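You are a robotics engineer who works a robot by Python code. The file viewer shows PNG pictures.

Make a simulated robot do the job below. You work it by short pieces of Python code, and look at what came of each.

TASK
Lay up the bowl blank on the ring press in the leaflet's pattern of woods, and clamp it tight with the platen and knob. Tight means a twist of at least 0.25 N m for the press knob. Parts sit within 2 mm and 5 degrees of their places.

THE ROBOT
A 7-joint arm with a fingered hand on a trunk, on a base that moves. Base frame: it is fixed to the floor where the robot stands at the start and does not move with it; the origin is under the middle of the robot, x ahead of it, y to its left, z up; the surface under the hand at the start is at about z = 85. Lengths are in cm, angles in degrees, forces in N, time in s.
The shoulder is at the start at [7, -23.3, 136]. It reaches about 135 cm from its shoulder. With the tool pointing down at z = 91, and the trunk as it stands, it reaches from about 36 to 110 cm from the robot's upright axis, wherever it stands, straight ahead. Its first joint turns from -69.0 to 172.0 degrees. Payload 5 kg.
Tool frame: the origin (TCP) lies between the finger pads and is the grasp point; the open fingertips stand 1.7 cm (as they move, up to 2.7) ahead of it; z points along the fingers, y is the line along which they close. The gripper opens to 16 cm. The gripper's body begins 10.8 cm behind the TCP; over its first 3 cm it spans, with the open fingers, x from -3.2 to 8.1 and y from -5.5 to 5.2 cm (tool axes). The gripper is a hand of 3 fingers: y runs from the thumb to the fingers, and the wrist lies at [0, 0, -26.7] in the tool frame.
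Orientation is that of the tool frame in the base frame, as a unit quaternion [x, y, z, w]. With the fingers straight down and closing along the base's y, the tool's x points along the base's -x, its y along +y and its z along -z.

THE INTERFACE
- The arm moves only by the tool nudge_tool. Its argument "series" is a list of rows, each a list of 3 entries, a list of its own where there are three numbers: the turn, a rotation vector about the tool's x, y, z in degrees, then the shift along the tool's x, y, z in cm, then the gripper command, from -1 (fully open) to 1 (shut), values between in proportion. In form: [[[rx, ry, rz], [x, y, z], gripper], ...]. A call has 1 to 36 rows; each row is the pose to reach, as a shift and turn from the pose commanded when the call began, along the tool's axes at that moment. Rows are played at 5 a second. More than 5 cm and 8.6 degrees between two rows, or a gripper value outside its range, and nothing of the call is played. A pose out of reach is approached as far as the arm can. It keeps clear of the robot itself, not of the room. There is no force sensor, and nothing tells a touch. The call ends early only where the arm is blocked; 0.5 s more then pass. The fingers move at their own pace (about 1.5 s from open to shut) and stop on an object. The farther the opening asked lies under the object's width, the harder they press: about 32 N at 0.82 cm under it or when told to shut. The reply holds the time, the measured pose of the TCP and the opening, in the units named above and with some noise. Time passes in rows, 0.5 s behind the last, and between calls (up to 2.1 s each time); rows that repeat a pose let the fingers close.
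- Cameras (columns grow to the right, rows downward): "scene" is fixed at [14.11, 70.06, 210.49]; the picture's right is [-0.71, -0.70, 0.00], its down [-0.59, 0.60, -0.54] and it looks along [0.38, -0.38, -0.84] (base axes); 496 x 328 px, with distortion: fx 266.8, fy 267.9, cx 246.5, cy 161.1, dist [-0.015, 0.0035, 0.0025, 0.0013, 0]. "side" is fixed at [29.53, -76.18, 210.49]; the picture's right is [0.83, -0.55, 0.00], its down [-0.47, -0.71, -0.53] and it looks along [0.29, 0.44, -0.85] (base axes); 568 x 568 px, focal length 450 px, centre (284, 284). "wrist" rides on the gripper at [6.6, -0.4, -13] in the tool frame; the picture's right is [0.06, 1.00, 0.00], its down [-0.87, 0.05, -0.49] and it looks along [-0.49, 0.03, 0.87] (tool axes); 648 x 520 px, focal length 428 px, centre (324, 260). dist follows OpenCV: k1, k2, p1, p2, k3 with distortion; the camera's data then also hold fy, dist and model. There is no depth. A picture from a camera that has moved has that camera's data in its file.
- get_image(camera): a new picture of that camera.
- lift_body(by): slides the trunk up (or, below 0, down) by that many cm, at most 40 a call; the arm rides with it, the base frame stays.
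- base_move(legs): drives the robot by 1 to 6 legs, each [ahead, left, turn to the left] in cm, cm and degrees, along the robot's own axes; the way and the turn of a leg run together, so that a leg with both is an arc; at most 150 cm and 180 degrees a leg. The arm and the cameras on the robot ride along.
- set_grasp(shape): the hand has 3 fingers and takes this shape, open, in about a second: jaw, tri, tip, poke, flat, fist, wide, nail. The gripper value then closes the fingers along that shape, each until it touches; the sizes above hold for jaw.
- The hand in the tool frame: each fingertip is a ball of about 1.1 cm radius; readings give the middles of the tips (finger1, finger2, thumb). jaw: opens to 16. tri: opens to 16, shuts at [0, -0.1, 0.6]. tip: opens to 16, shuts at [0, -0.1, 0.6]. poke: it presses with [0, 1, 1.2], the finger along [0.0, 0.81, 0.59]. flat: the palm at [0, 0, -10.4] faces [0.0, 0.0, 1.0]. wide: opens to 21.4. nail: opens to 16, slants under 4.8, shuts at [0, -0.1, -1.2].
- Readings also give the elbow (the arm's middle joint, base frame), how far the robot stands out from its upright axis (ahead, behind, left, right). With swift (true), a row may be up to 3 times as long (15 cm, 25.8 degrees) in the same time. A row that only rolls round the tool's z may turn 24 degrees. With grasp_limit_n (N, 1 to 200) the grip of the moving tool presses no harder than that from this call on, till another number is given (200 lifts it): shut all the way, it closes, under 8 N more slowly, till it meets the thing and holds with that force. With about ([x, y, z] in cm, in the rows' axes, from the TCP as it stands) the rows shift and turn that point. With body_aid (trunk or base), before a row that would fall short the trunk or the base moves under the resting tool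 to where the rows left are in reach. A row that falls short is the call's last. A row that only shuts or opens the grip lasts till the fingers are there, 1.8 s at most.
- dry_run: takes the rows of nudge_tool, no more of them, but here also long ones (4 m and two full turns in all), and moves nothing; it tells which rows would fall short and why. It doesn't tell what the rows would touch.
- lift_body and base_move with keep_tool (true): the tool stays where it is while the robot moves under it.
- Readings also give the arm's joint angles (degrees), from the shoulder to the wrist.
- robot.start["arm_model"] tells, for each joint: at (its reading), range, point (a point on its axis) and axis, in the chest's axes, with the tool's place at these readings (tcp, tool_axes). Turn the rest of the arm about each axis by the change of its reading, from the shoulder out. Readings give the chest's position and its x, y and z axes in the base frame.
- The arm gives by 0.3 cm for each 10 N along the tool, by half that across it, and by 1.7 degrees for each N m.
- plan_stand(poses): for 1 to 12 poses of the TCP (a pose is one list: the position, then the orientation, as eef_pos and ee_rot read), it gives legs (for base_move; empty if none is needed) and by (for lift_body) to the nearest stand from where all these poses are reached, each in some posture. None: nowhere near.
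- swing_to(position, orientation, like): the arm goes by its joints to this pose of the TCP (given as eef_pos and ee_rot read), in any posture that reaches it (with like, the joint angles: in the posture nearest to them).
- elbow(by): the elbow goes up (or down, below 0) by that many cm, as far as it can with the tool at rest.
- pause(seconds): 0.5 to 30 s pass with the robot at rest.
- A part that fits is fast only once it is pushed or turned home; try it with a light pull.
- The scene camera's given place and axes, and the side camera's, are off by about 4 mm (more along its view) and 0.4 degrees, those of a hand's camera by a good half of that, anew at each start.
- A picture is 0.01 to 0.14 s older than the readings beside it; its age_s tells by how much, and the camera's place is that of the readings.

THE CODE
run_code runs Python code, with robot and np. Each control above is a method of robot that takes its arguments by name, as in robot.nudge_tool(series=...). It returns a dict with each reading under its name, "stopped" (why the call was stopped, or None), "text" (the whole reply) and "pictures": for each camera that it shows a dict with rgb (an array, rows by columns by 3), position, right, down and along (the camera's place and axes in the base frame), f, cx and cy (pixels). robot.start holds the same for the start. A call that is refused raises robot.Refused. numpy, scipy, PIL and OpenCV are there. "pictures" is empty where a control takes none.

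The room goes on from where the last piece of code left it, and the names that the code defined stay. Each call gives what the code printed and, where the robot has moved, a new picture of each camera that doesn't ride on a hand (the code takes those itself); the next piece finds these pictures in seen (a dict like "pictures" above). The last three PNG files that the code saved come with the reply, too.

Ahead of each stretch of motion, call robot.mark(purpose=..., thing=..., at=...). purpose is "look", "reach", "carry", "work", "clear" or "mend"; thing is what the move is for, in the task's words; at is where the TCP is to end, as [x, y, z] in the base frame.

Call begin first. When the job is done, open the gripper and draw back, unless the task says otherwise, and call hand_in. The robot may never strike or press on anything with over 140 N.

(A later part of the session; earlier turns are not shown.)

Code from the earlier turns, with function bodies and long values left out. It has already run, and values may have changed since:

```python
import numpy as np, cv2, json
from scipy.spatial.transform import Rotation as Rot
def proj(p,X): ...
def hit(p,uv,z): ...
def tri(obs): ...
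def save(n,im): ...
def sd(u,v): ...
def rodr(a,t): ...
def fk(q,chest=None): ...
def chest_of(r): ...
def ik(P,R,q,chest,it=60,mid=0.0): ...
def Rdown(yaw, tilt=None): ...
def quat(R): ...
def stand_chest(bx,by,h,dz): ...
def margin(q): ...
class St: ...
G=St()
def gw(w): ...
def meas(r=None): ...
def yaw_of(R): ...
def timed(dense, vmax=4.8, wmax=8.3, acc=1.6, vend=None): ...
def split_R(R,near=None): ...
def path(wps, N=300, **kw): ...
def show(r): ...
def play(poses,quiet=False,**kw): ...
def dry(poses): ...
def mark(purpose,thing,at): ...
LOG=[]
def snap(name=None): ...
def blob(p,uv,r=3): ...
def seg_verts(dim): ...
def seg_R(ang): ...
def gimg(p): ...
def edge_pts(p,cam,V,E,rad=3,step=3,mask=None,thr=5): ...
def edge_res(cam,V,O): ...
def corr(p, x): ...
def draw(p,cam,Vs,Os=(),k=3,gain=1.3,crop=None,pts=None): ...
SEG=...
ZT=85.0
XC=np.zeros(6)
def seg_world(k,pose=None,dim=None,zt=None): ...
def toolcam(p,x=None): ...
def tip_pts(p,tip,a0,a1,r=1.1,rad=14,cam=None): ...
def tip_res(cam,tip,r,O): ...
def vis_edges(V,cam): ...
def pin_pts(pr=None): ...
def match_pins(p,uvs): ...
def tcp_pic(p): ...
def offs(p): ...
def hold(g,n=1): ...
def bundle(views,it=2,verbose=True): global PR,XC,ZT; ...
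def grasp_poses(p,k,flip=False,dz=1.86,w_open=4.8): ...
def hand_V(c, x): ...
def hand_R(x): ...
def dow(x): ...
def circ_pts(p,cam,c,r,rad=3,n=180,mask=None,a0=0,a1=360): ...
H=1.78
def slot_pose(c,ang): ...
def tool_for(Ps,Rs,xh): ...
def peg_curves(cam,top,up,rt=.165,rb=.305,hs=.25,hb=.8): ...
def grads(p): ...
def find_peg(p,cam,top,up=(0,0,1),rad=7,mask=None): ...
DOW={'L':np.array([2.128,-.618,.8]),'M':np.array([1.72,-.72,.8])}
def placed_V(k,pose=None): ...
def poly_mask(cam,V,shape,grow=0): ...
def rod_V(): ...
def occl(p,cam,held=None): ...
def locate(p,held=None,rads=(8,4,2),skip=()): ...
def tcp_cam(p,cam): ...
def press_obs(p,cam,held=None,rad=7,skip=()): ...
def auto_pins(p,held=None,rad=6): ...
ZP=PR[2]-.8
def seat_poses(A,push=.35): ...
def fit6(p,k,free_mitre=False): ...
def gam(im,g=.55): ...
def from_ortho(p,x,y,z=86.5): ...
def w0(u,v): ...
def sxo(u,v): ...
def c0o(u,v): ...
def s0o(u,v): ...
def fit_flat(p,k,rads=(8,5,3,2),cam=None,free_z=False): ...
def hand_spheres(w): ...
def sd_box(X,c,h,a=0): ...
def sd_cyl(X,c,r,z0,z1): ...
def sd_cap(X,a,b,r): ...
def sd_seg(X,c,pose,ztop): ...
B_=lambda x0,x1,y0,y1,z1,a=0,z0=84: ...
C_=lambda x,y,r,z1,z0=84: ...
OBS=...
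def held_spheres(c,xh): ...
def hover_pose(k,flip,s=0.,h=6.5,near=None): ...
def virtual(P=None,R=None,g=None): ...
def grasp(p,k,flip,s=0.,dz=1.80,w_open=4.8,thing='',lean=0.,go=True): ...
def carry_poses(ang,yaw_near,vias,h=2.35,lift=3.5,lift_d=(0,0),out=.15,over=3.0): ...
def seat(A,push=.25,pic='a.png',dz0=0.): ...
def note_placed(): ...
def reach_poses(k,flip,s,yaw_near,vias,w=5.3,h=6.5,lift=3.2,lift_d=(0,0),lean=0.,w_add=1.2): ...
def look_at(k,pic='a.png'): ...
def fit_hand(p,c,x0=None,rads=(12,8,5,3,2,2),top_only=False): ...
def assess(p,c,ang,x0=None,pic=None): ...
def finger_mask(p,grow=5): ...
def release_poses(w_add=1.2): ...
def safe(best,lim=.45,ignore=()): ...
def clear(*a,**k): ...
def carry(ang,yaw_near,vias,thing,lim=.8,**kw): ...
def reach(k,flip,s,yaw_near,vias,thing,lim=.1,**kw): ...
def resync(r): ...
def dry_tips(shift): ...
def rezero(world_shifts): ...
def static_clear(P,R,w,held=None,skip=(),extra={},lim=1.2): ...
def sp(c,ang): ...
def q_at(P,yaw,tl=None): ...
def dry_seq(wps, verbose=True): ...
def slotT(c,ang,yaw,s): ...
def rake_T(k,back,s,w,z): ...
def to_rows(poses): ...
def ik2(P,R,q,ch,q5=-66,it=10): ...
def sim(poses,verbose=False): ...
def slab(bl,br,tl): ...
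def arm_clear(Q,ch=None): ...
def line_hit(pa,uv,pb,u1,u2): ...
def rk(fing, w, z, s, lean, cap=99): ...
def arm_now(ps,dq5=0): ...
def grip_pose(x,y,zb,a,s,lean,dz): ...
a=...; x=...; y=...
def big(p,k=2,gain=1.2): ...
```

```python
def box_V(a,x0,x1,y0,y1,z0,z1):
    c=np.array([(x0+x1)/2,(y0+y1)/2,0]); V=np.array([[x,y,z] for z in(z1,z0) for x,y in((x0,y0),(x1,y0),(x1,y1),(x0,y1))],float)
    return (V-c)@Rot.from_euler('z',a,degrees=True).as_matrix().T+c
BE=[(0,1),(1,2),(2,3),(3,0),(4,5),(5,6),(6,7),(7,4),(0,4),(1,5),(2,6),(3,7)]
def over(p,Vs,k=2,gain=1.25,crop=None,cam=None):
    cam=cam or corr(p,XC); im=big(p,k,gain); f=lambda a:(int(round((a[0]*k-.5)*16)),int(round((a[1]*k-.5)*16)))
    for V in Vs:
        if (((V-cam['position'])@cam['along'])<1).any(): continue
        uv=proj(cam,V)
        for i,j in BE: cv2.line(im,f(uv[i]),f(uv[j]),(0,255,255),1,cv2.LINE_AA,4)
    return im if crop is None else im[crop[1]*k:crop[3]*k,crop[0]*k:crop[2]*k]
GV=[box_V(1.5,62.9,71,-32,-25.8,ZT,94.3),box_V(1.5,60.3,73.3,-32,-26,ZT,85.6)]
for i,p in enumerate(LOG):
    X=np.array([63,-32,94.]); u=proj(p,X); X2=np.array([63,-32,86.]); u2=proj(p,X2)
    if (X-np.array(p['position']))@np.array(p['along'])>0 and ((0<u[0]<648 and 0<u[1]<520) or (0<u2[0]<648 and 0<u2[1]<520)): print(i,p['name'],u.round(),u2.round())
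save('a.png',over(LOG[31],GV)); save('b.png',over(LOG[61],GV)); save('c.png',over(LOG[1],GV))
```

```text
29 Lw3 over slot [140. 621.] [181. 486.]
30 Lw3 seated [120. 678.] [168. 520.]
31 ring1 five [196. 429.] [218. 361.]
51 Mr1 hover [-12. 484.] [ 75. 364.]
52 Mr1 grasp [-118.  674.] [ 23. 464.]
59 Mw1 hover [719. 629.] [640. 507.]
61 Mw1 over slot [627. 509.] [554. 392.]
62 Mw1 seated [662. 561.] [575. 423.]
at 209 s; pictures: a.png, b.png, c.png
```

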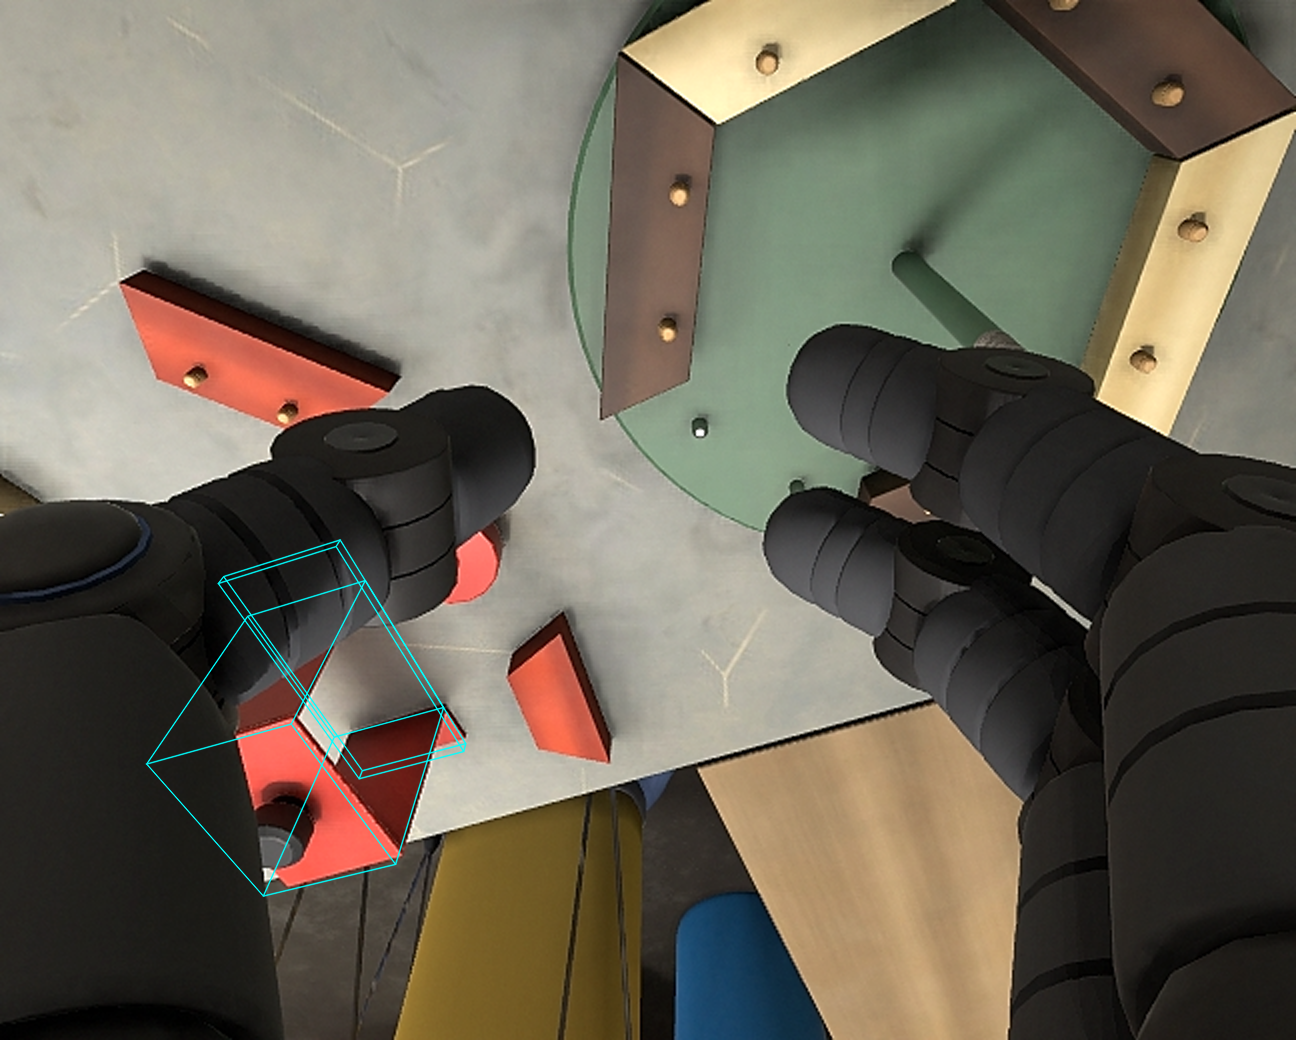

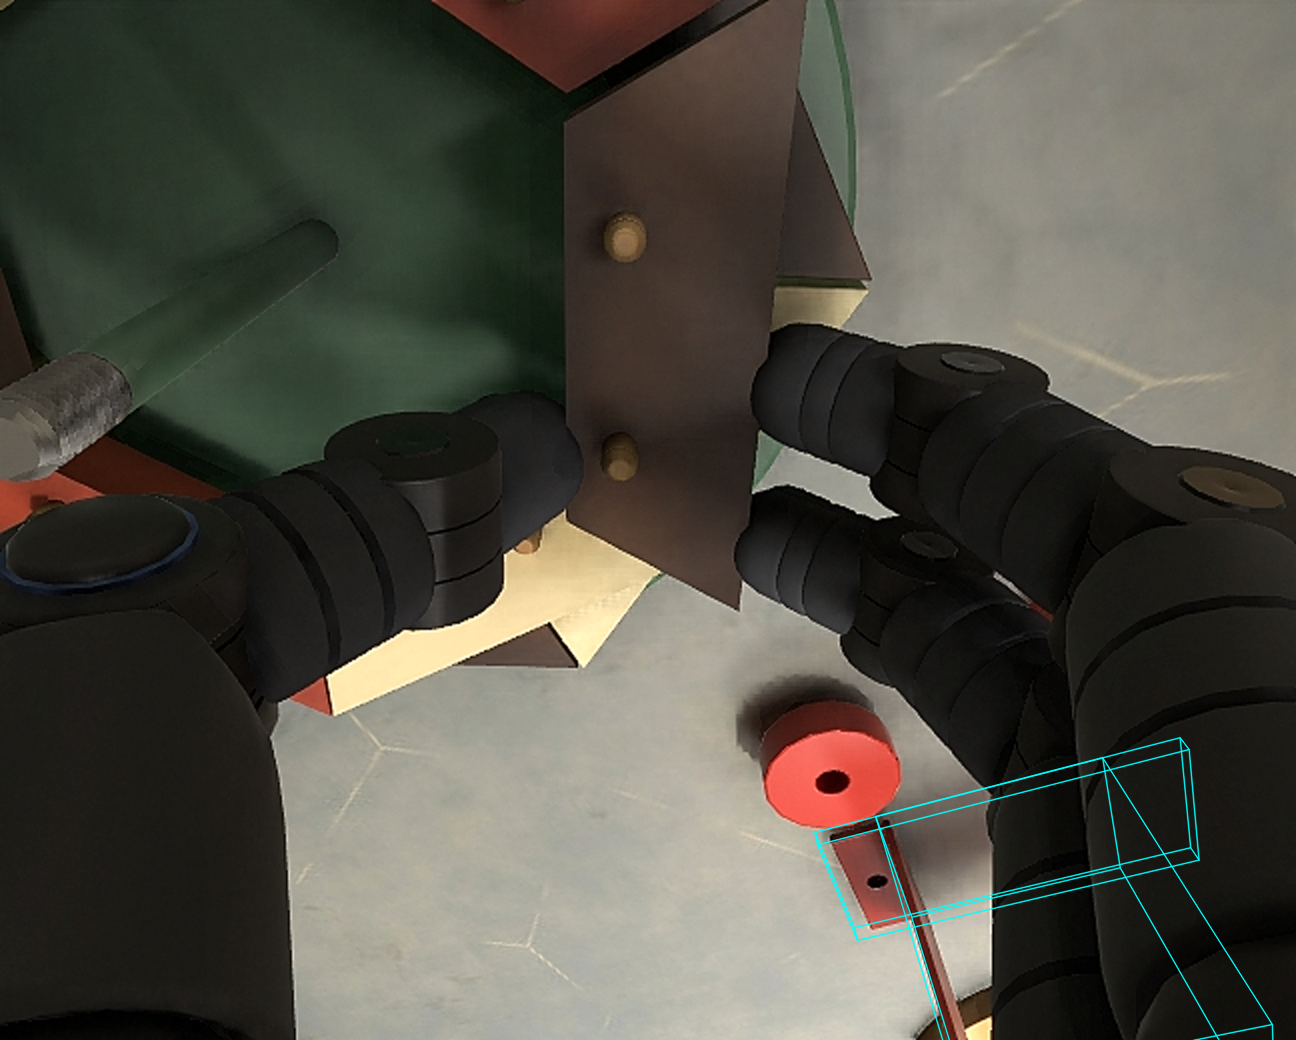

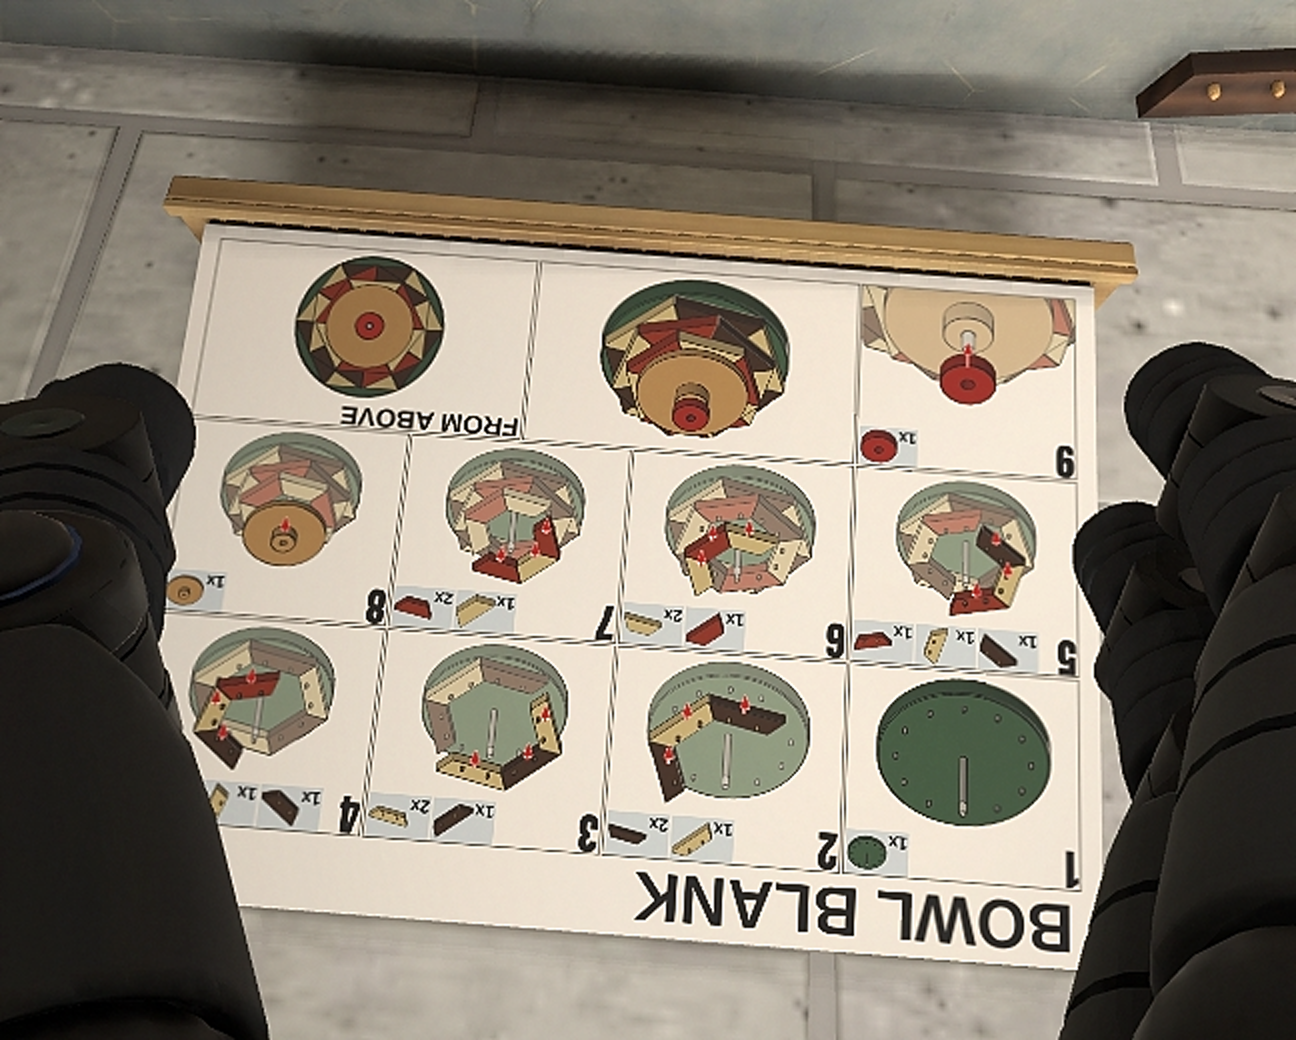

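```python
V_=[(69,-49.5,98,185),(63.5,-43,97,235)]
rel,ps,T=reach_poses('Sr1',False,-1.8,266.5,V_,w=5.0,w_add=1.05,lift=5,lift_d=(-0.1,0.3),lean=5)
print(T,[(p[0].round(1).tolist(),round(yaw_of(p[1]))) for p in ps]); print(G.best); dry(rel+ps); arm_now(ps)
print(DOW)
```

```text
clearance {'rod': (0.25, 0, 'hand40'), 'guard': (1.26, 17, 'hand34'), 'Lw1': (0.74, 0, 'hand0'), 'Lm3': (0.59, 0, 'hand0'), 'Mm2': (0.66, 0, 'hand30'), 'Mw1': (0.32, 0, 'hand15')}
sim rows 18 min [  79.  125. -120.   96.  -66.  -20. -163.] max [  97.  144. -111.  122.  -53.    2.  -56.] end [  97.  144. -120.  122.  -66.  -20. -163.] err 0.0 elbow [ 20. -52. 143.]
 arm {}
[ 60.76 -37.79  93.42] [([72.7, -52.3, 92.7], 157), ([72.7, -52.2, 95.0], 157), ([72.4, -51.8, 97.0], 158), ([71.5, -51.2, 97.5], 165), ([70.5, -50.6, 97.8], 173), ([69.5, -49.9, 98.0], -179), ([68.5, -49.1, 98.0], -171), ([67.6, -48.2, 97.9], -163), ([66.7, -47.2, 97.8], -155), ([65.8, -46.1, 97.7], -147), ([64.9, -45.0, 97.4], -139), ([64.1, -43.8, 97.2], -131), ([63.3, -42.6, 96.9], -122), ([62.5, -41.4, 96.2], -114), ([61.8, -40.0, 95.3], -106), ([61.2, -38.8, 94.3], -99), ([60.9, -38.1, 93.7], -95), ([60.8, -37.8, 93.4], -93)]
{'rod': (0.25, 0, 'hand40'), 'guard': (1.26, 17, 'hand34'), 'Lw1': (0.74, 0, 'hand0'), 'Lm3': (0.59, 0, 'hand0'), 'Mm2': (0.66, 0, 'hand30'), 'Mw1': (0.32, 0, 'hand15')}
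20 every row is in reach
fingertips at the last pose, as now bent (base frame): [[62.1, -40.3, 92.9], [59.1, -40.1, 92.7], [60.9, -35.4, 93.1]]
 as is: end [  41.  122. -116.  123.  -14.  -11. -149.] arm {}
{'L': array([ 2.12, -0.6 ,  0.8 ]), 'M': array([ 1.74, -0.7 ,  0.8 ])}
at 209 s; pictures: scene, side
```

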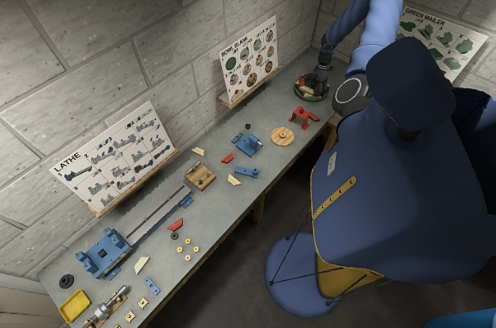

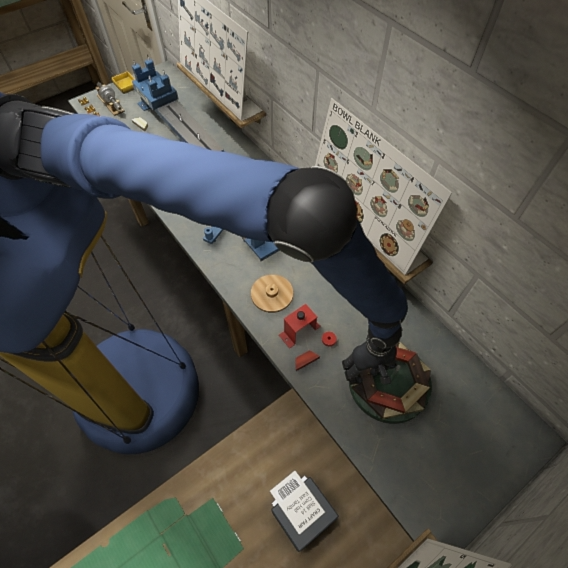

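```python
print(reach('Sr1',False,-1.8,266.5,V_,'red segment of ring 3',w=5.0,w_add=1.0,lift=5,lift_d=(-0.1,0.3),lean=5))
save('b.png',over(G.W,GV))
```

```text
clearance {'rod': (0.25, 0, 'hand40'), 'guard': (1.26, 17, 'hand34'), 'Lw1': (0.74, 0, 'hand0'), 'Lm3': (0.59, 0, 'hand0'), 'Mm2': (0.65, 0, 'hand30'), 'Mw1': (0.3, 0, 'hand15')}
sim rows 18 min [  79.  125. -120.   96.  -66.  -20. -163.] max [  97.  144. -111.  122.  -53.    2.  -56.] end [  97.  144. -120.  122.  -66.  -20. -163.] err 0.0 elbow [ 20. -52. 143.]
 arm {}
t 214.1 pos [60.78, -37.88, 93.28] yaw/tilt [266.79  -0.59  -4.8   -0.  ] w 4.85 q [23.3, 118.3, -109.3, 123.7, -2.2, -11.1, -145.6] stopped None
  err [ 0.02 -0.09 -0.14] tips [[1.5, 3.5, 0.72], [-1.52, 3.49, 0.66], [0.01, -3.7, 0.53]]
 found Sr1 [ 62.72 -37.99 -93.29] 115 0.17 was [ 62.55 -37.99 -93.45] offs (array([ 0.21, -0.03, -0.09]), array([-0.32,  0.07,  0.03]))
(115, np.float64(0.17368726318061434))
at 214 s; pictures: scene, side, a.png, b.png
```

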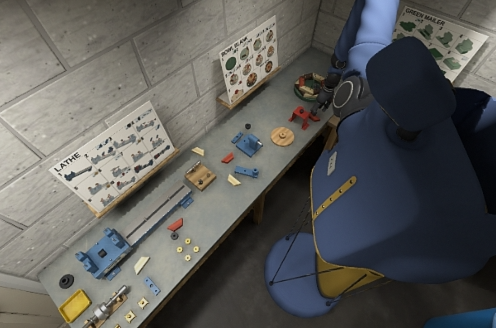

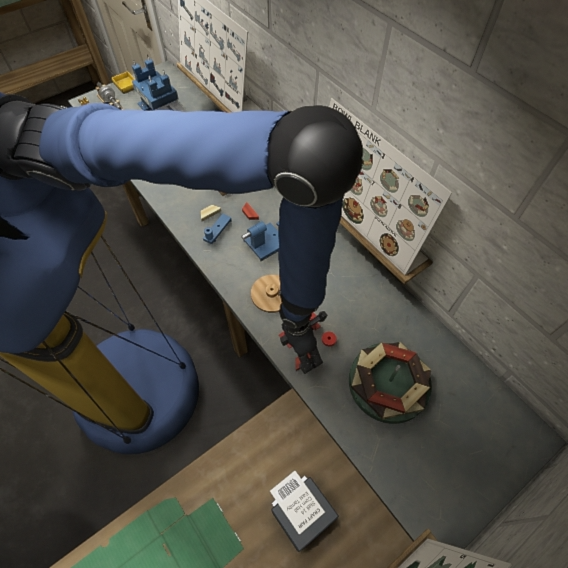

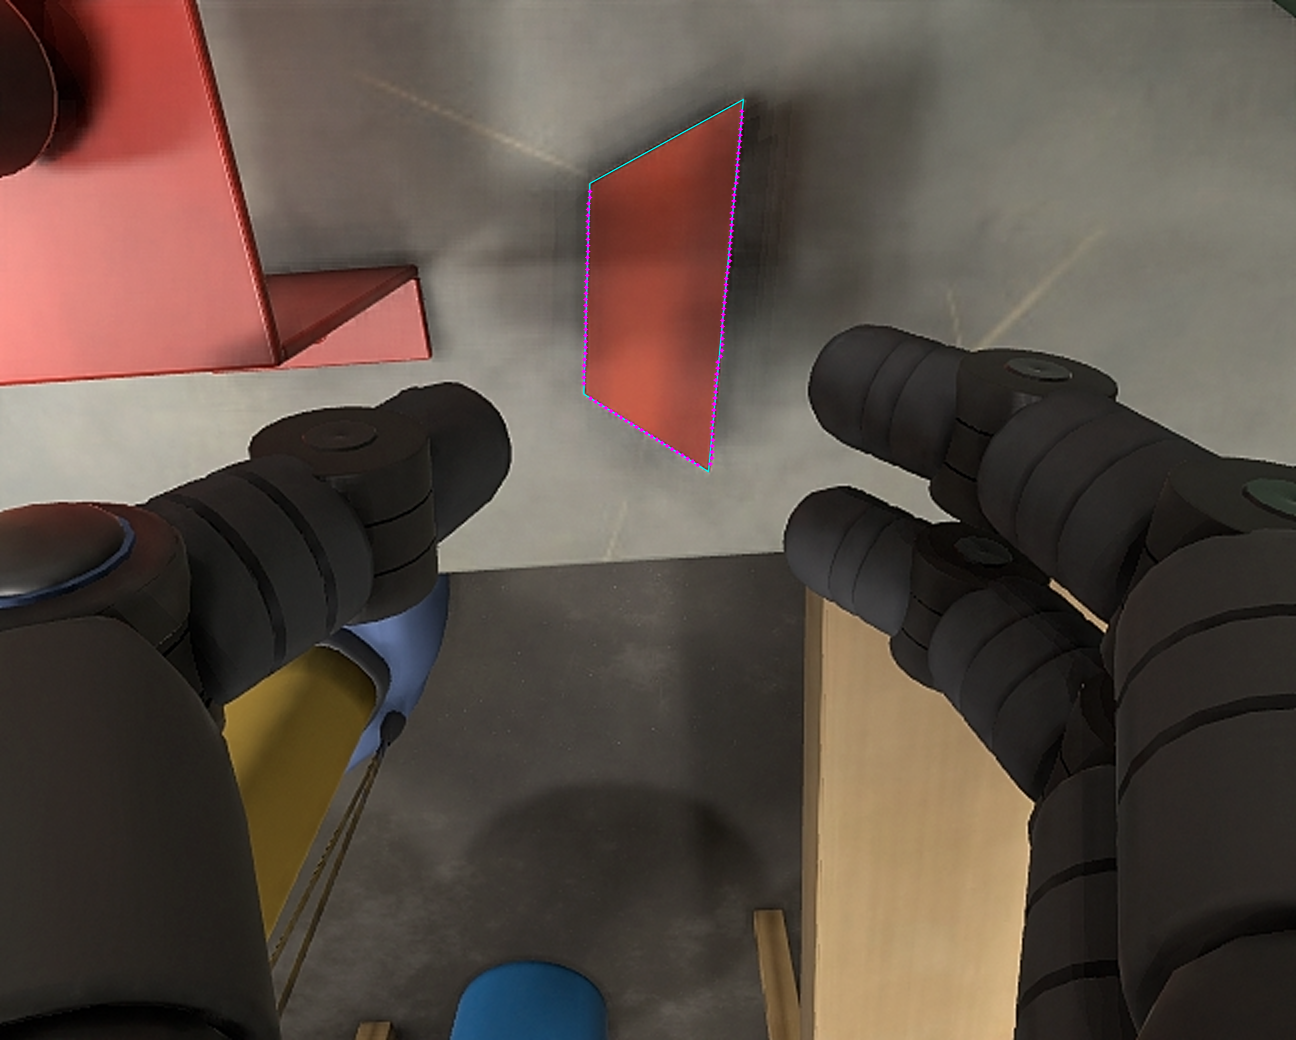

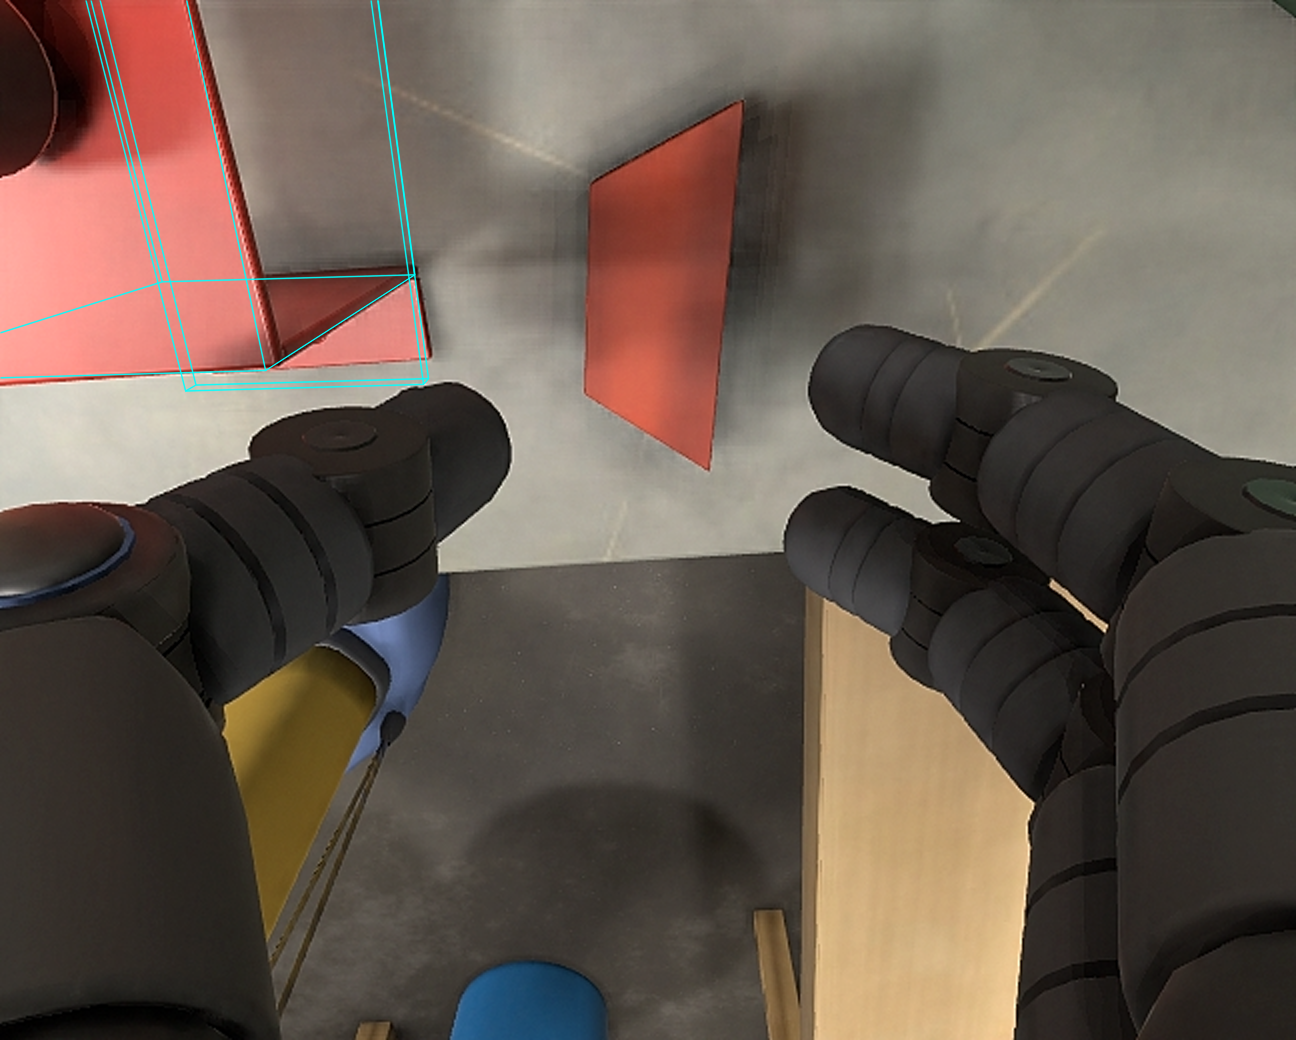

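```python
ps=grasp(G.W,'Sr1',False,-1.85,dz=1.88,w_open=4.6,lean=5,go=False); print(G.best)
assert safe(G.best,.45)
xh=grasp(G.W,'Sr1',False,-1.85,dz=1.88,w_open=4.6,lean=5,thing='red segment of ring 3')
```

```text
clearance {'guard': (0.97, 2, 'hand38'), 'guardfeet': (1.46, 4, 'hand30'), 'Sr1': (0.52, 4, 'hand30')}
{'guard': (0.97, 2, 'hand38'), 'guardfeet': (1.46, 4, 'hand30'), 'Sr1': (0.52, 4, 'hand30')}
 clearance {'guard': (0.97, 2, 'hand38'), 'guardfeet': (1.46, 4, 'hand30'), 'Sr1': (0.52, 4, 'hand30')}
t 217.0 pos [60.7, -37.9, 87.07] yaw/tilt [266.56   0.08  -5.05   0.  ] w 2.91 q [23.6, 110.9, -113.1, 119.0, 2.6, -12.9, -145.3] stopped None
  err [0.08 0.01 0.06] tips [[1.52, 2.45, 0.61], [-1.54, 2.41, 0.61], [-0.09, -2.3, 0.33]]
 in hand [ 1.9   0.06  0.23  0.49 -4.78 -1.15] 154 0.09 [] expected [ 1.88 -0.06  0.26  0.   -5.    0.  ]
 piece in world [ 62.6  -37.89  86.87] tilt [-0.74  0.22  1.05]
at 217 s; pictures: scene, side, a.png
```

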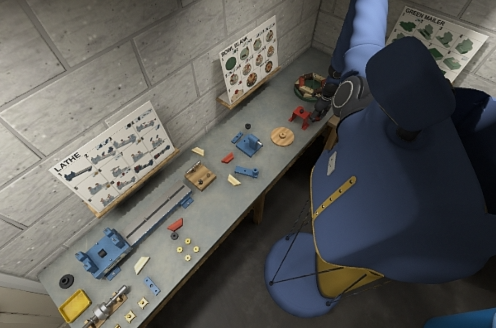

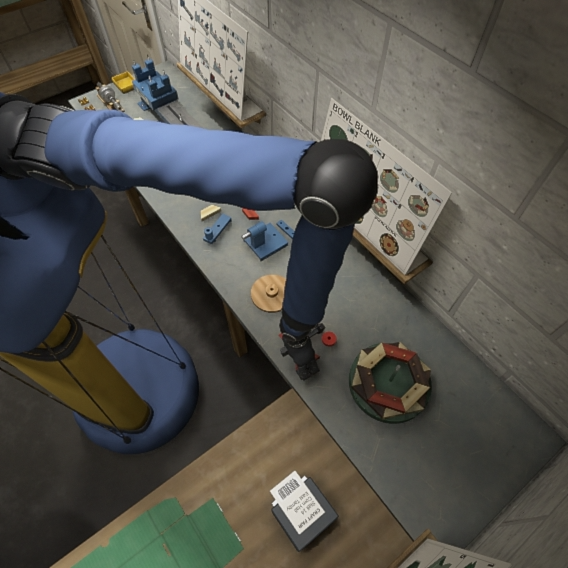

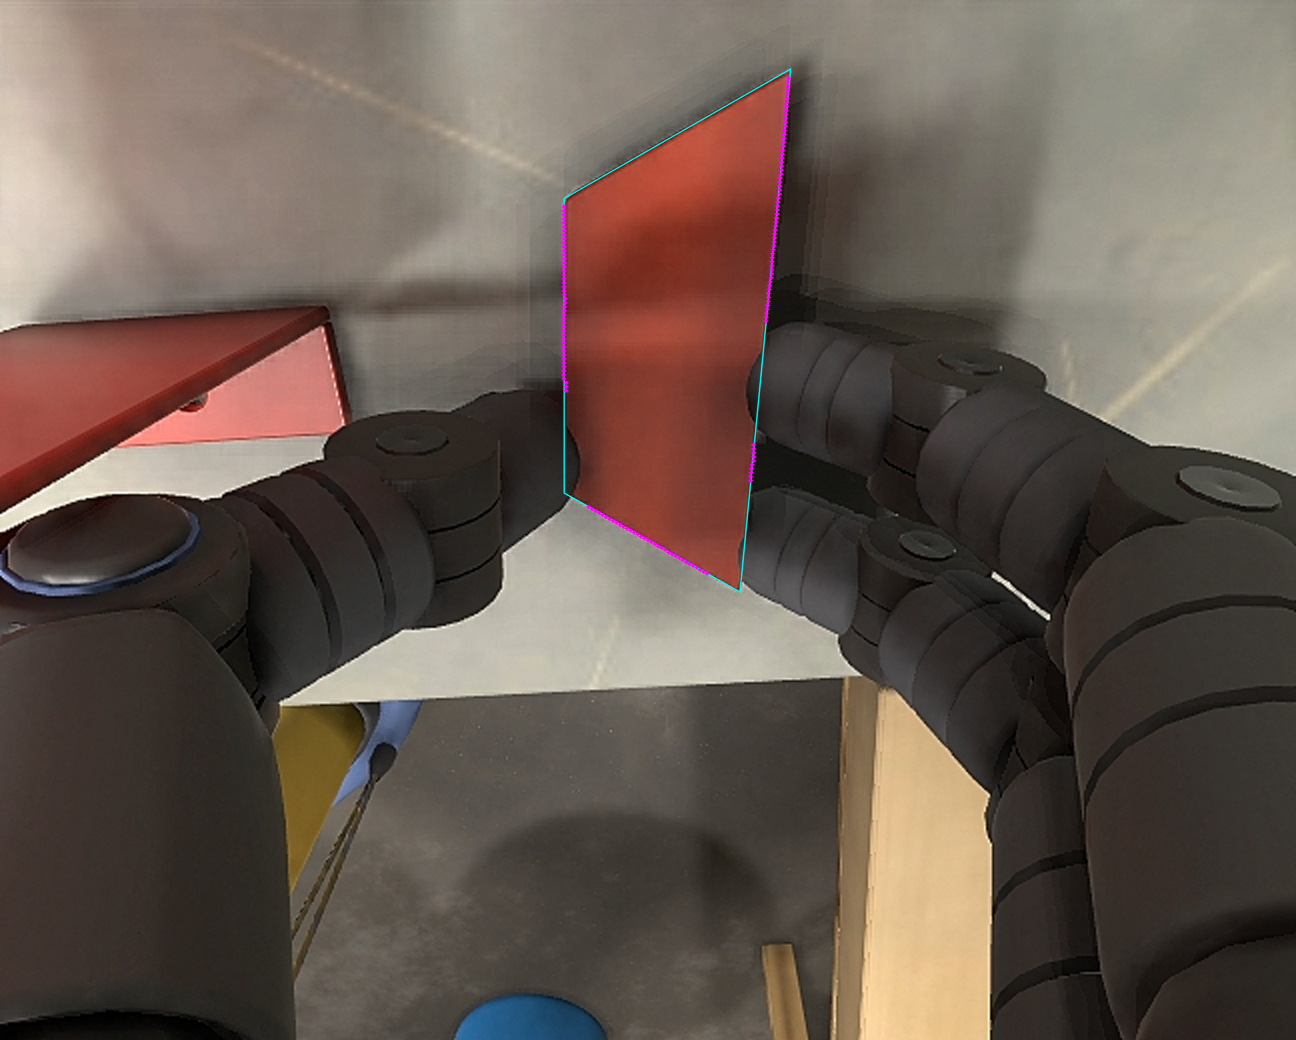

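```python
V_=[(62,-45,95,262),(68,-58.5,98,253)]
ps,T=carry_poses(60,248.2,V_,lift=3.5,lift_d=(-0.2,-0.8),h=1.8,out=.1)
print(T,[(p[0].round(1).tolist(),round(yaw_of(p[1]))) for p in ps]); print(G.best); arm_now(ps)
A=carry(60,248.2,V_,'red segment of ring 3',lim=.45,lift=3.5,lift_d=(-0.2,-0.8),h=1.8,out=.1); print(A['ok'])
```

```text
clearance {'rod': (0.7, 11, 'hand37'), 'guard': (1.04, 0, 'hand40'), 'Mr2': (1.85, 11, 'piece'), 'Mm1': (1.86, 11, 'piece')}
sim rows 12 min [  84.  132. -130.   85.  -66.  -21. -167.] max [  98.  146. -110.  119.  -43.   -2. -161.] end [  96.  132. -113.   85.  -66.   -4. -164.] err 0.0 elbow [ 32. -54. 146.]
[ 74.65 -61.5   95.24] [([60.5, -38.0, 88.0], -93), ([60.4, -38.6, 90.1], -93), ([60.7, -40.2, 92.4], -94), ([61.6, -43.7, 94.5], -97), ([62.9, -47.8, 95.9], -100), ([64.3, -52.0, 96.9], -102), ([66.2, -56.0, 97.7], -105), ([69.1, -59.3, 98.1], -108), ([72.5, -61.0, 98.2], -111), ([74.6, -61.8, 98.0], -113), ([74.6, -61.6, 96.1], -113), ([74.7, -61.5, 95.2], -113)]
{'rod': (0.7, 11, 'hand37'), 'guard': (1.04, 0, 'hand40'), 'Mr2': (1.85, 11, 'piece'), 'Mm1': (1.86, 11, 'piece')}
 as is: end [  20.  114. -109.   91.   -0.   18. -125.] arm {}
 clearance {'rod': (0.7, 11, 'hand37'), 'guard': (1.04, 0, 'hand40'), 'Mr2': (1.85, 11, 'piece'), 'Mm1': (1.86, 11, 'piece')}
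sim rows 12 min [  84.  132. -130.   85.  -66.  -21. -167.] max [  98.  146. -110.  119.  -43.   -2. -161.] end [  96.  132. -113.   85.  -66.   -4. -164.] err 0.0 elbow [ 32. -54. 146.]
t 219.9 pos [74.66, -61.56, 95.19] yaw/tilt [247.13  -1.56  -4.83  -0.  ] w 2.91 q [26.7, 115.4, -111.3, 91.1, -4.1, 17.4, -127.7] stopped None
  err [ 0.01 -0.06 -0.05] tips [[1.52, 2.45, 0.61], [-1.54, 2.41, 0.61], [-0.09, -2.3, 0.33]]
 in hand [ 1.88  0.07  0.31 -0.08 -4.51 -0.84] 153 0.22 []
 locate: shift [-0.   -0.13 -0.02] turn [0.25 0.14 0.16] pegs [[-0.2, -0.9], [-0.1, 0.1]] rim 0 edges {'Lw1': (15, 0.31), 'Lm1': (32, 0.23), 'Lm3': (10, 0.2), 'Mr2': (22, 0.31), 'Mm1': (52, 0.32), 'Mr1': (37, 0.6), 'Mm2': (35, 0.68), 'Mw1': (31, 0.32)}
 piece - seat (along, outward, up) [-0.09  0.04  1.7 ] turn [ 0.39  0.11 -0.35] tcp-cmd [ 0.13 -0.07 -0.08]
True
at 220 s; pictures: scene, side, a.png
```

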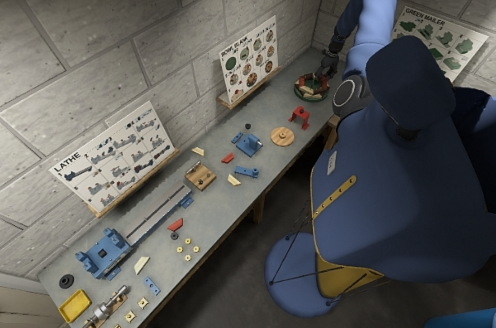

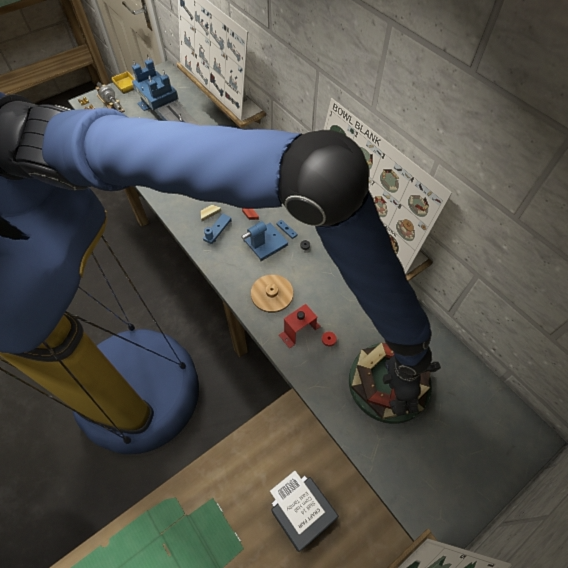

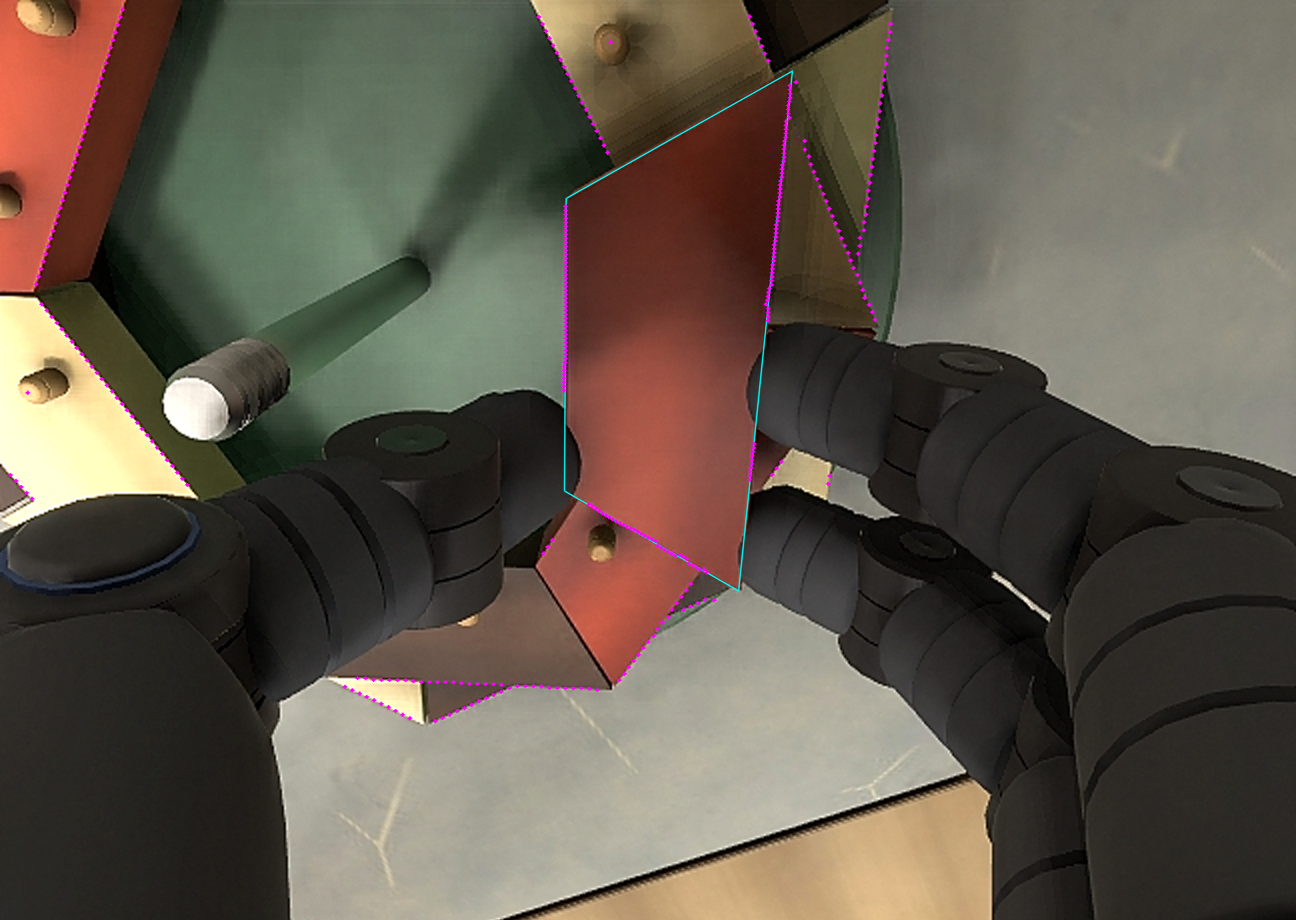

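```python
A['xh']=G.xh.copy()
seat(A,pic='b.png',push=.33); print(static_clear(G.B['P'],G.B['R'],2.95,lim=1))
```

```text
t 221.4 pos [74.59, -61.54, 93.47] yaw/tilt [247.02  -1.99  -4.62  -0.  ] w 3.03 q [26.9, 113.6, -112.5, 89.9, -3.2, 16.7, -127.2] stopped None
  err [ 0.03 -0.11  0.33] tips [[1.52, 2.3, 0.55], [-1.52, 2.43, 0.53], [-0.09, -2.3, 0.33]]
 in hand [ 1.92  0.    0.23 -2.58 -4.63 -1.  ] 218 0.12 []
 locate: shift [ 0.06 -0.04 -0.08] turn [0.3  0.31 0.01] pegs [[-0.4, -0.8], [-0.0, -0.1]] rim 0 edges {'Lw1': (18, 0.84), 'Lm1': (34, 0.15), 'Lm3': (10, 0.32), 'Mr2': (31, 0.64), 'Mm1': (58, 0.31), 'Mr1': (18, 0.83), 'Mm2': (12, 1.78), 'Mw1': (36, 0.54)}
 piece - seat (along, outward, up) [-0.02 -0.02  0.07] turn [ 3.27 -0.2  -0.36] tcp-cmd [ 0.11 -0.1   0.32]
{'rod': (0.34, 39), 'Mr2': (0.15, 15), 'Mm1': (0.47, 0)}
at 221 s; pictures: scene, side, b.png
```

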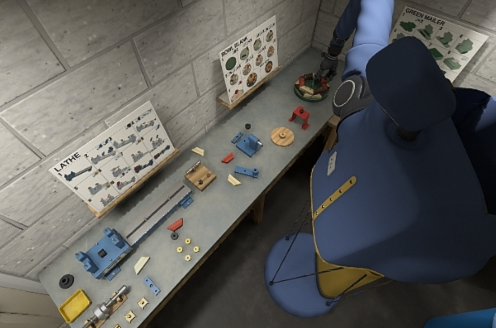

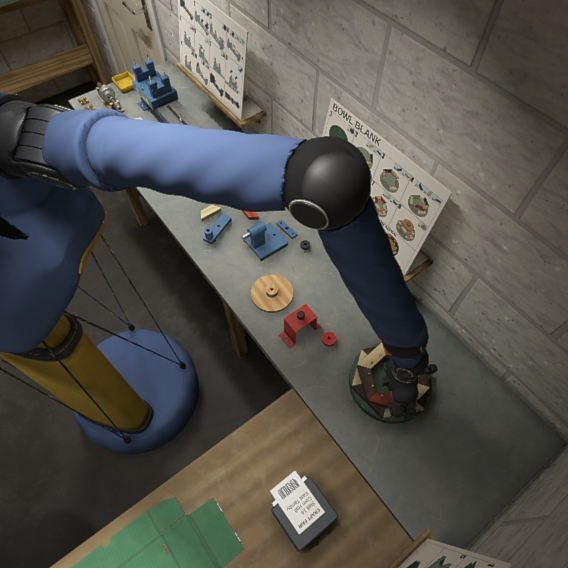

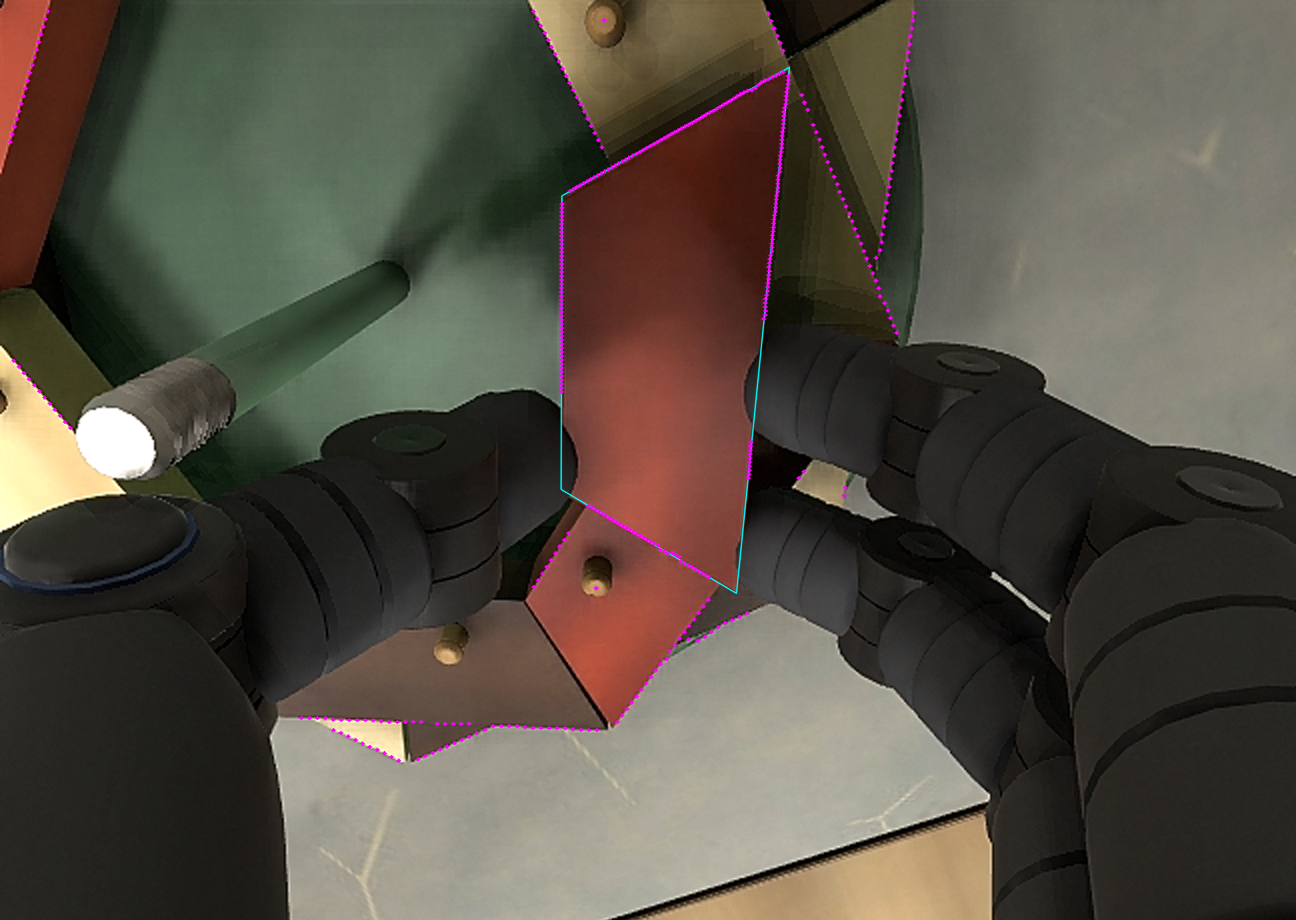

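```python
note_placed()
RV=[box_V(26.5,64.7-6.1,64.7+6.1,18.9-1.9,18.9+1.9,ZT,86.9)]
save('a.png',np.hstack([over(LOG[0],RV,k=3,crop=(250,0,460,170)),over(LOG[15],RV,k=3,crop=(150,350,360,520))]))
save('b.png',over(LOG[15],RV))
```

```text
at 221 s; pictures: a.png, b.png
```

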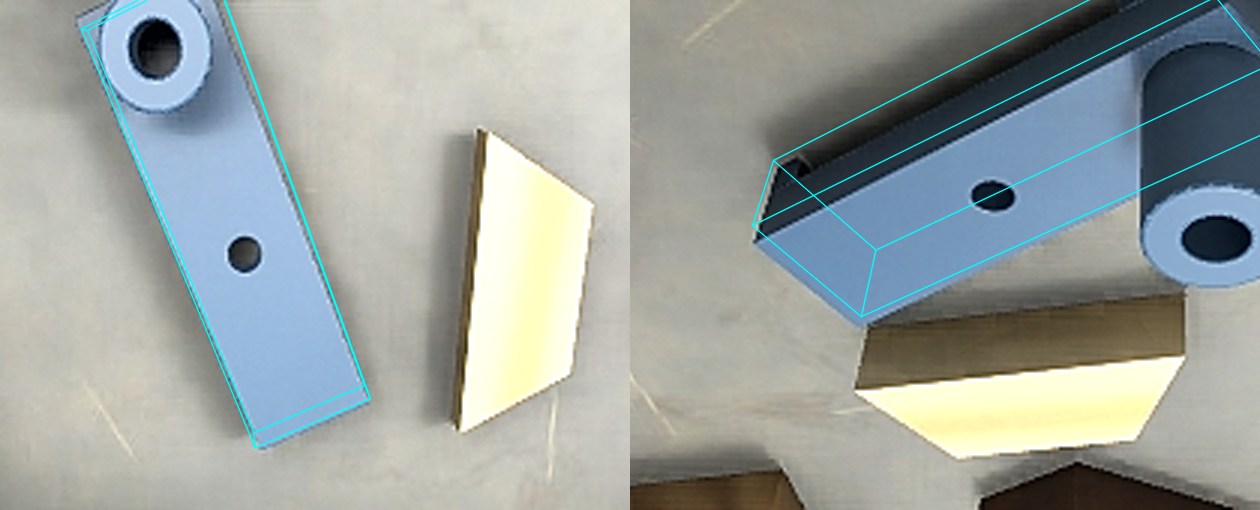

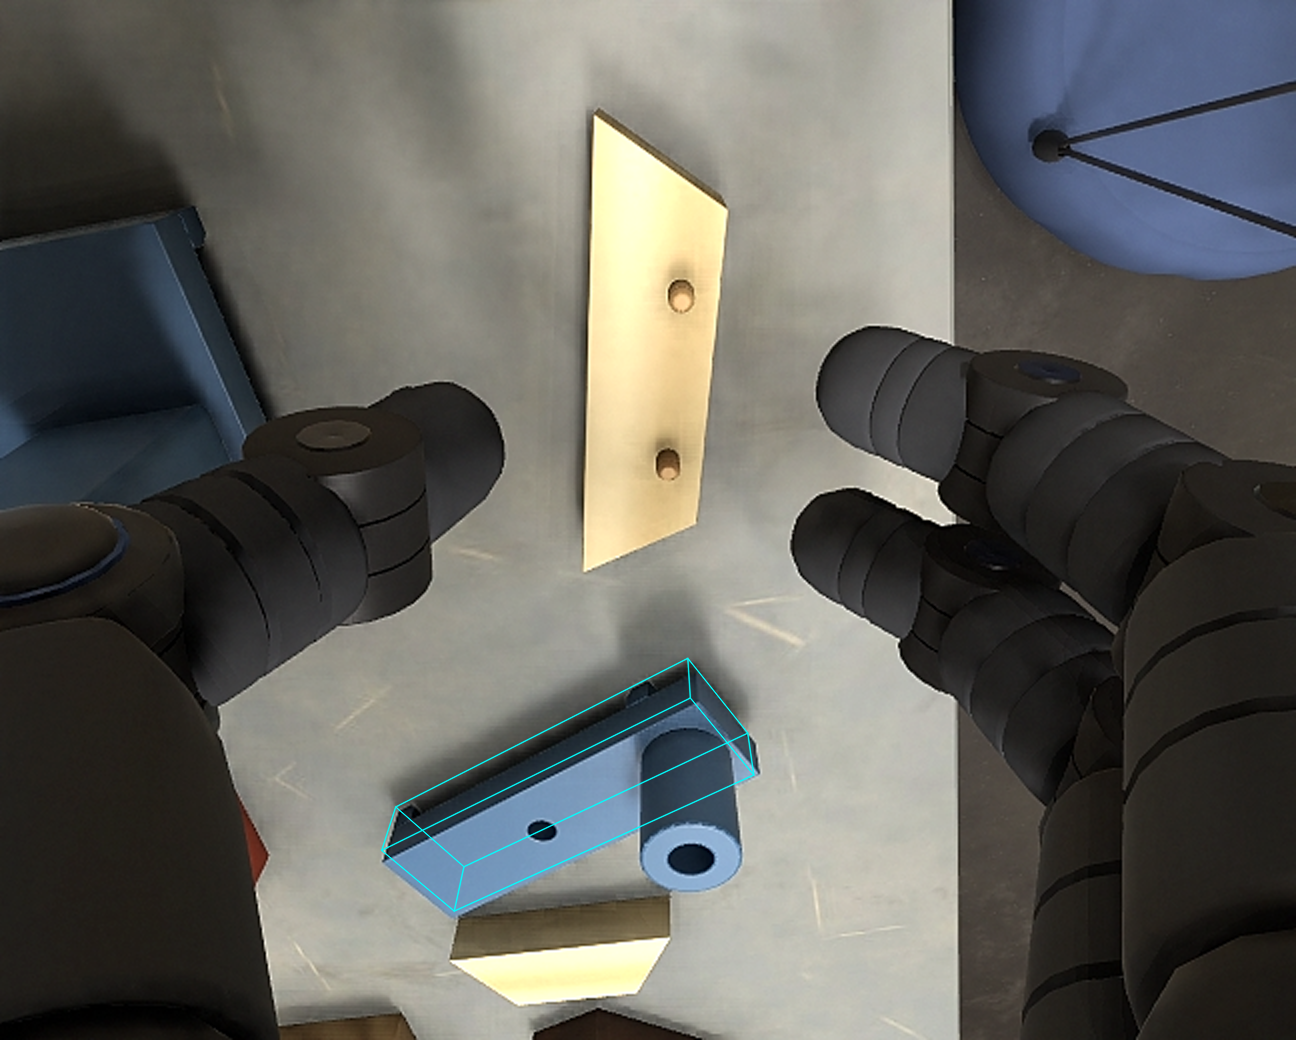

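```python
c0_,c15=corr(LOG[0],XC),corr(LOG[15],XC)
for u,v in(((335.7,149),(191.7,430.3)),((372.3,133.3),(227.3,459)),((331.3,84.7),(271,415.3))):
    print(tri([(c0_,u),(c15,v)]))
print(hit(c0_,np.array([[250+222/3,0.],[250+77/3,20/3]]),87.2))
```

```text
(array([70.87, 19.97, 87.28]), [array([ 0.04, -0.11]), array([-0.16,  0.01])])
(array([69.23, 23.17, 87.29]), [array([ 0.13, -0.4 ]), array([-0.54,  0.05])])
(array([65.38, 19.19, 87.26]), [array([ 0.02, -0.1 ]), array([-0.13,  0.01])])
[[59.22 18.2  87.2 ]
 [59.89 14.39 87.2 ]]
at 221 s; pictures: none, as the robot has not moved
```

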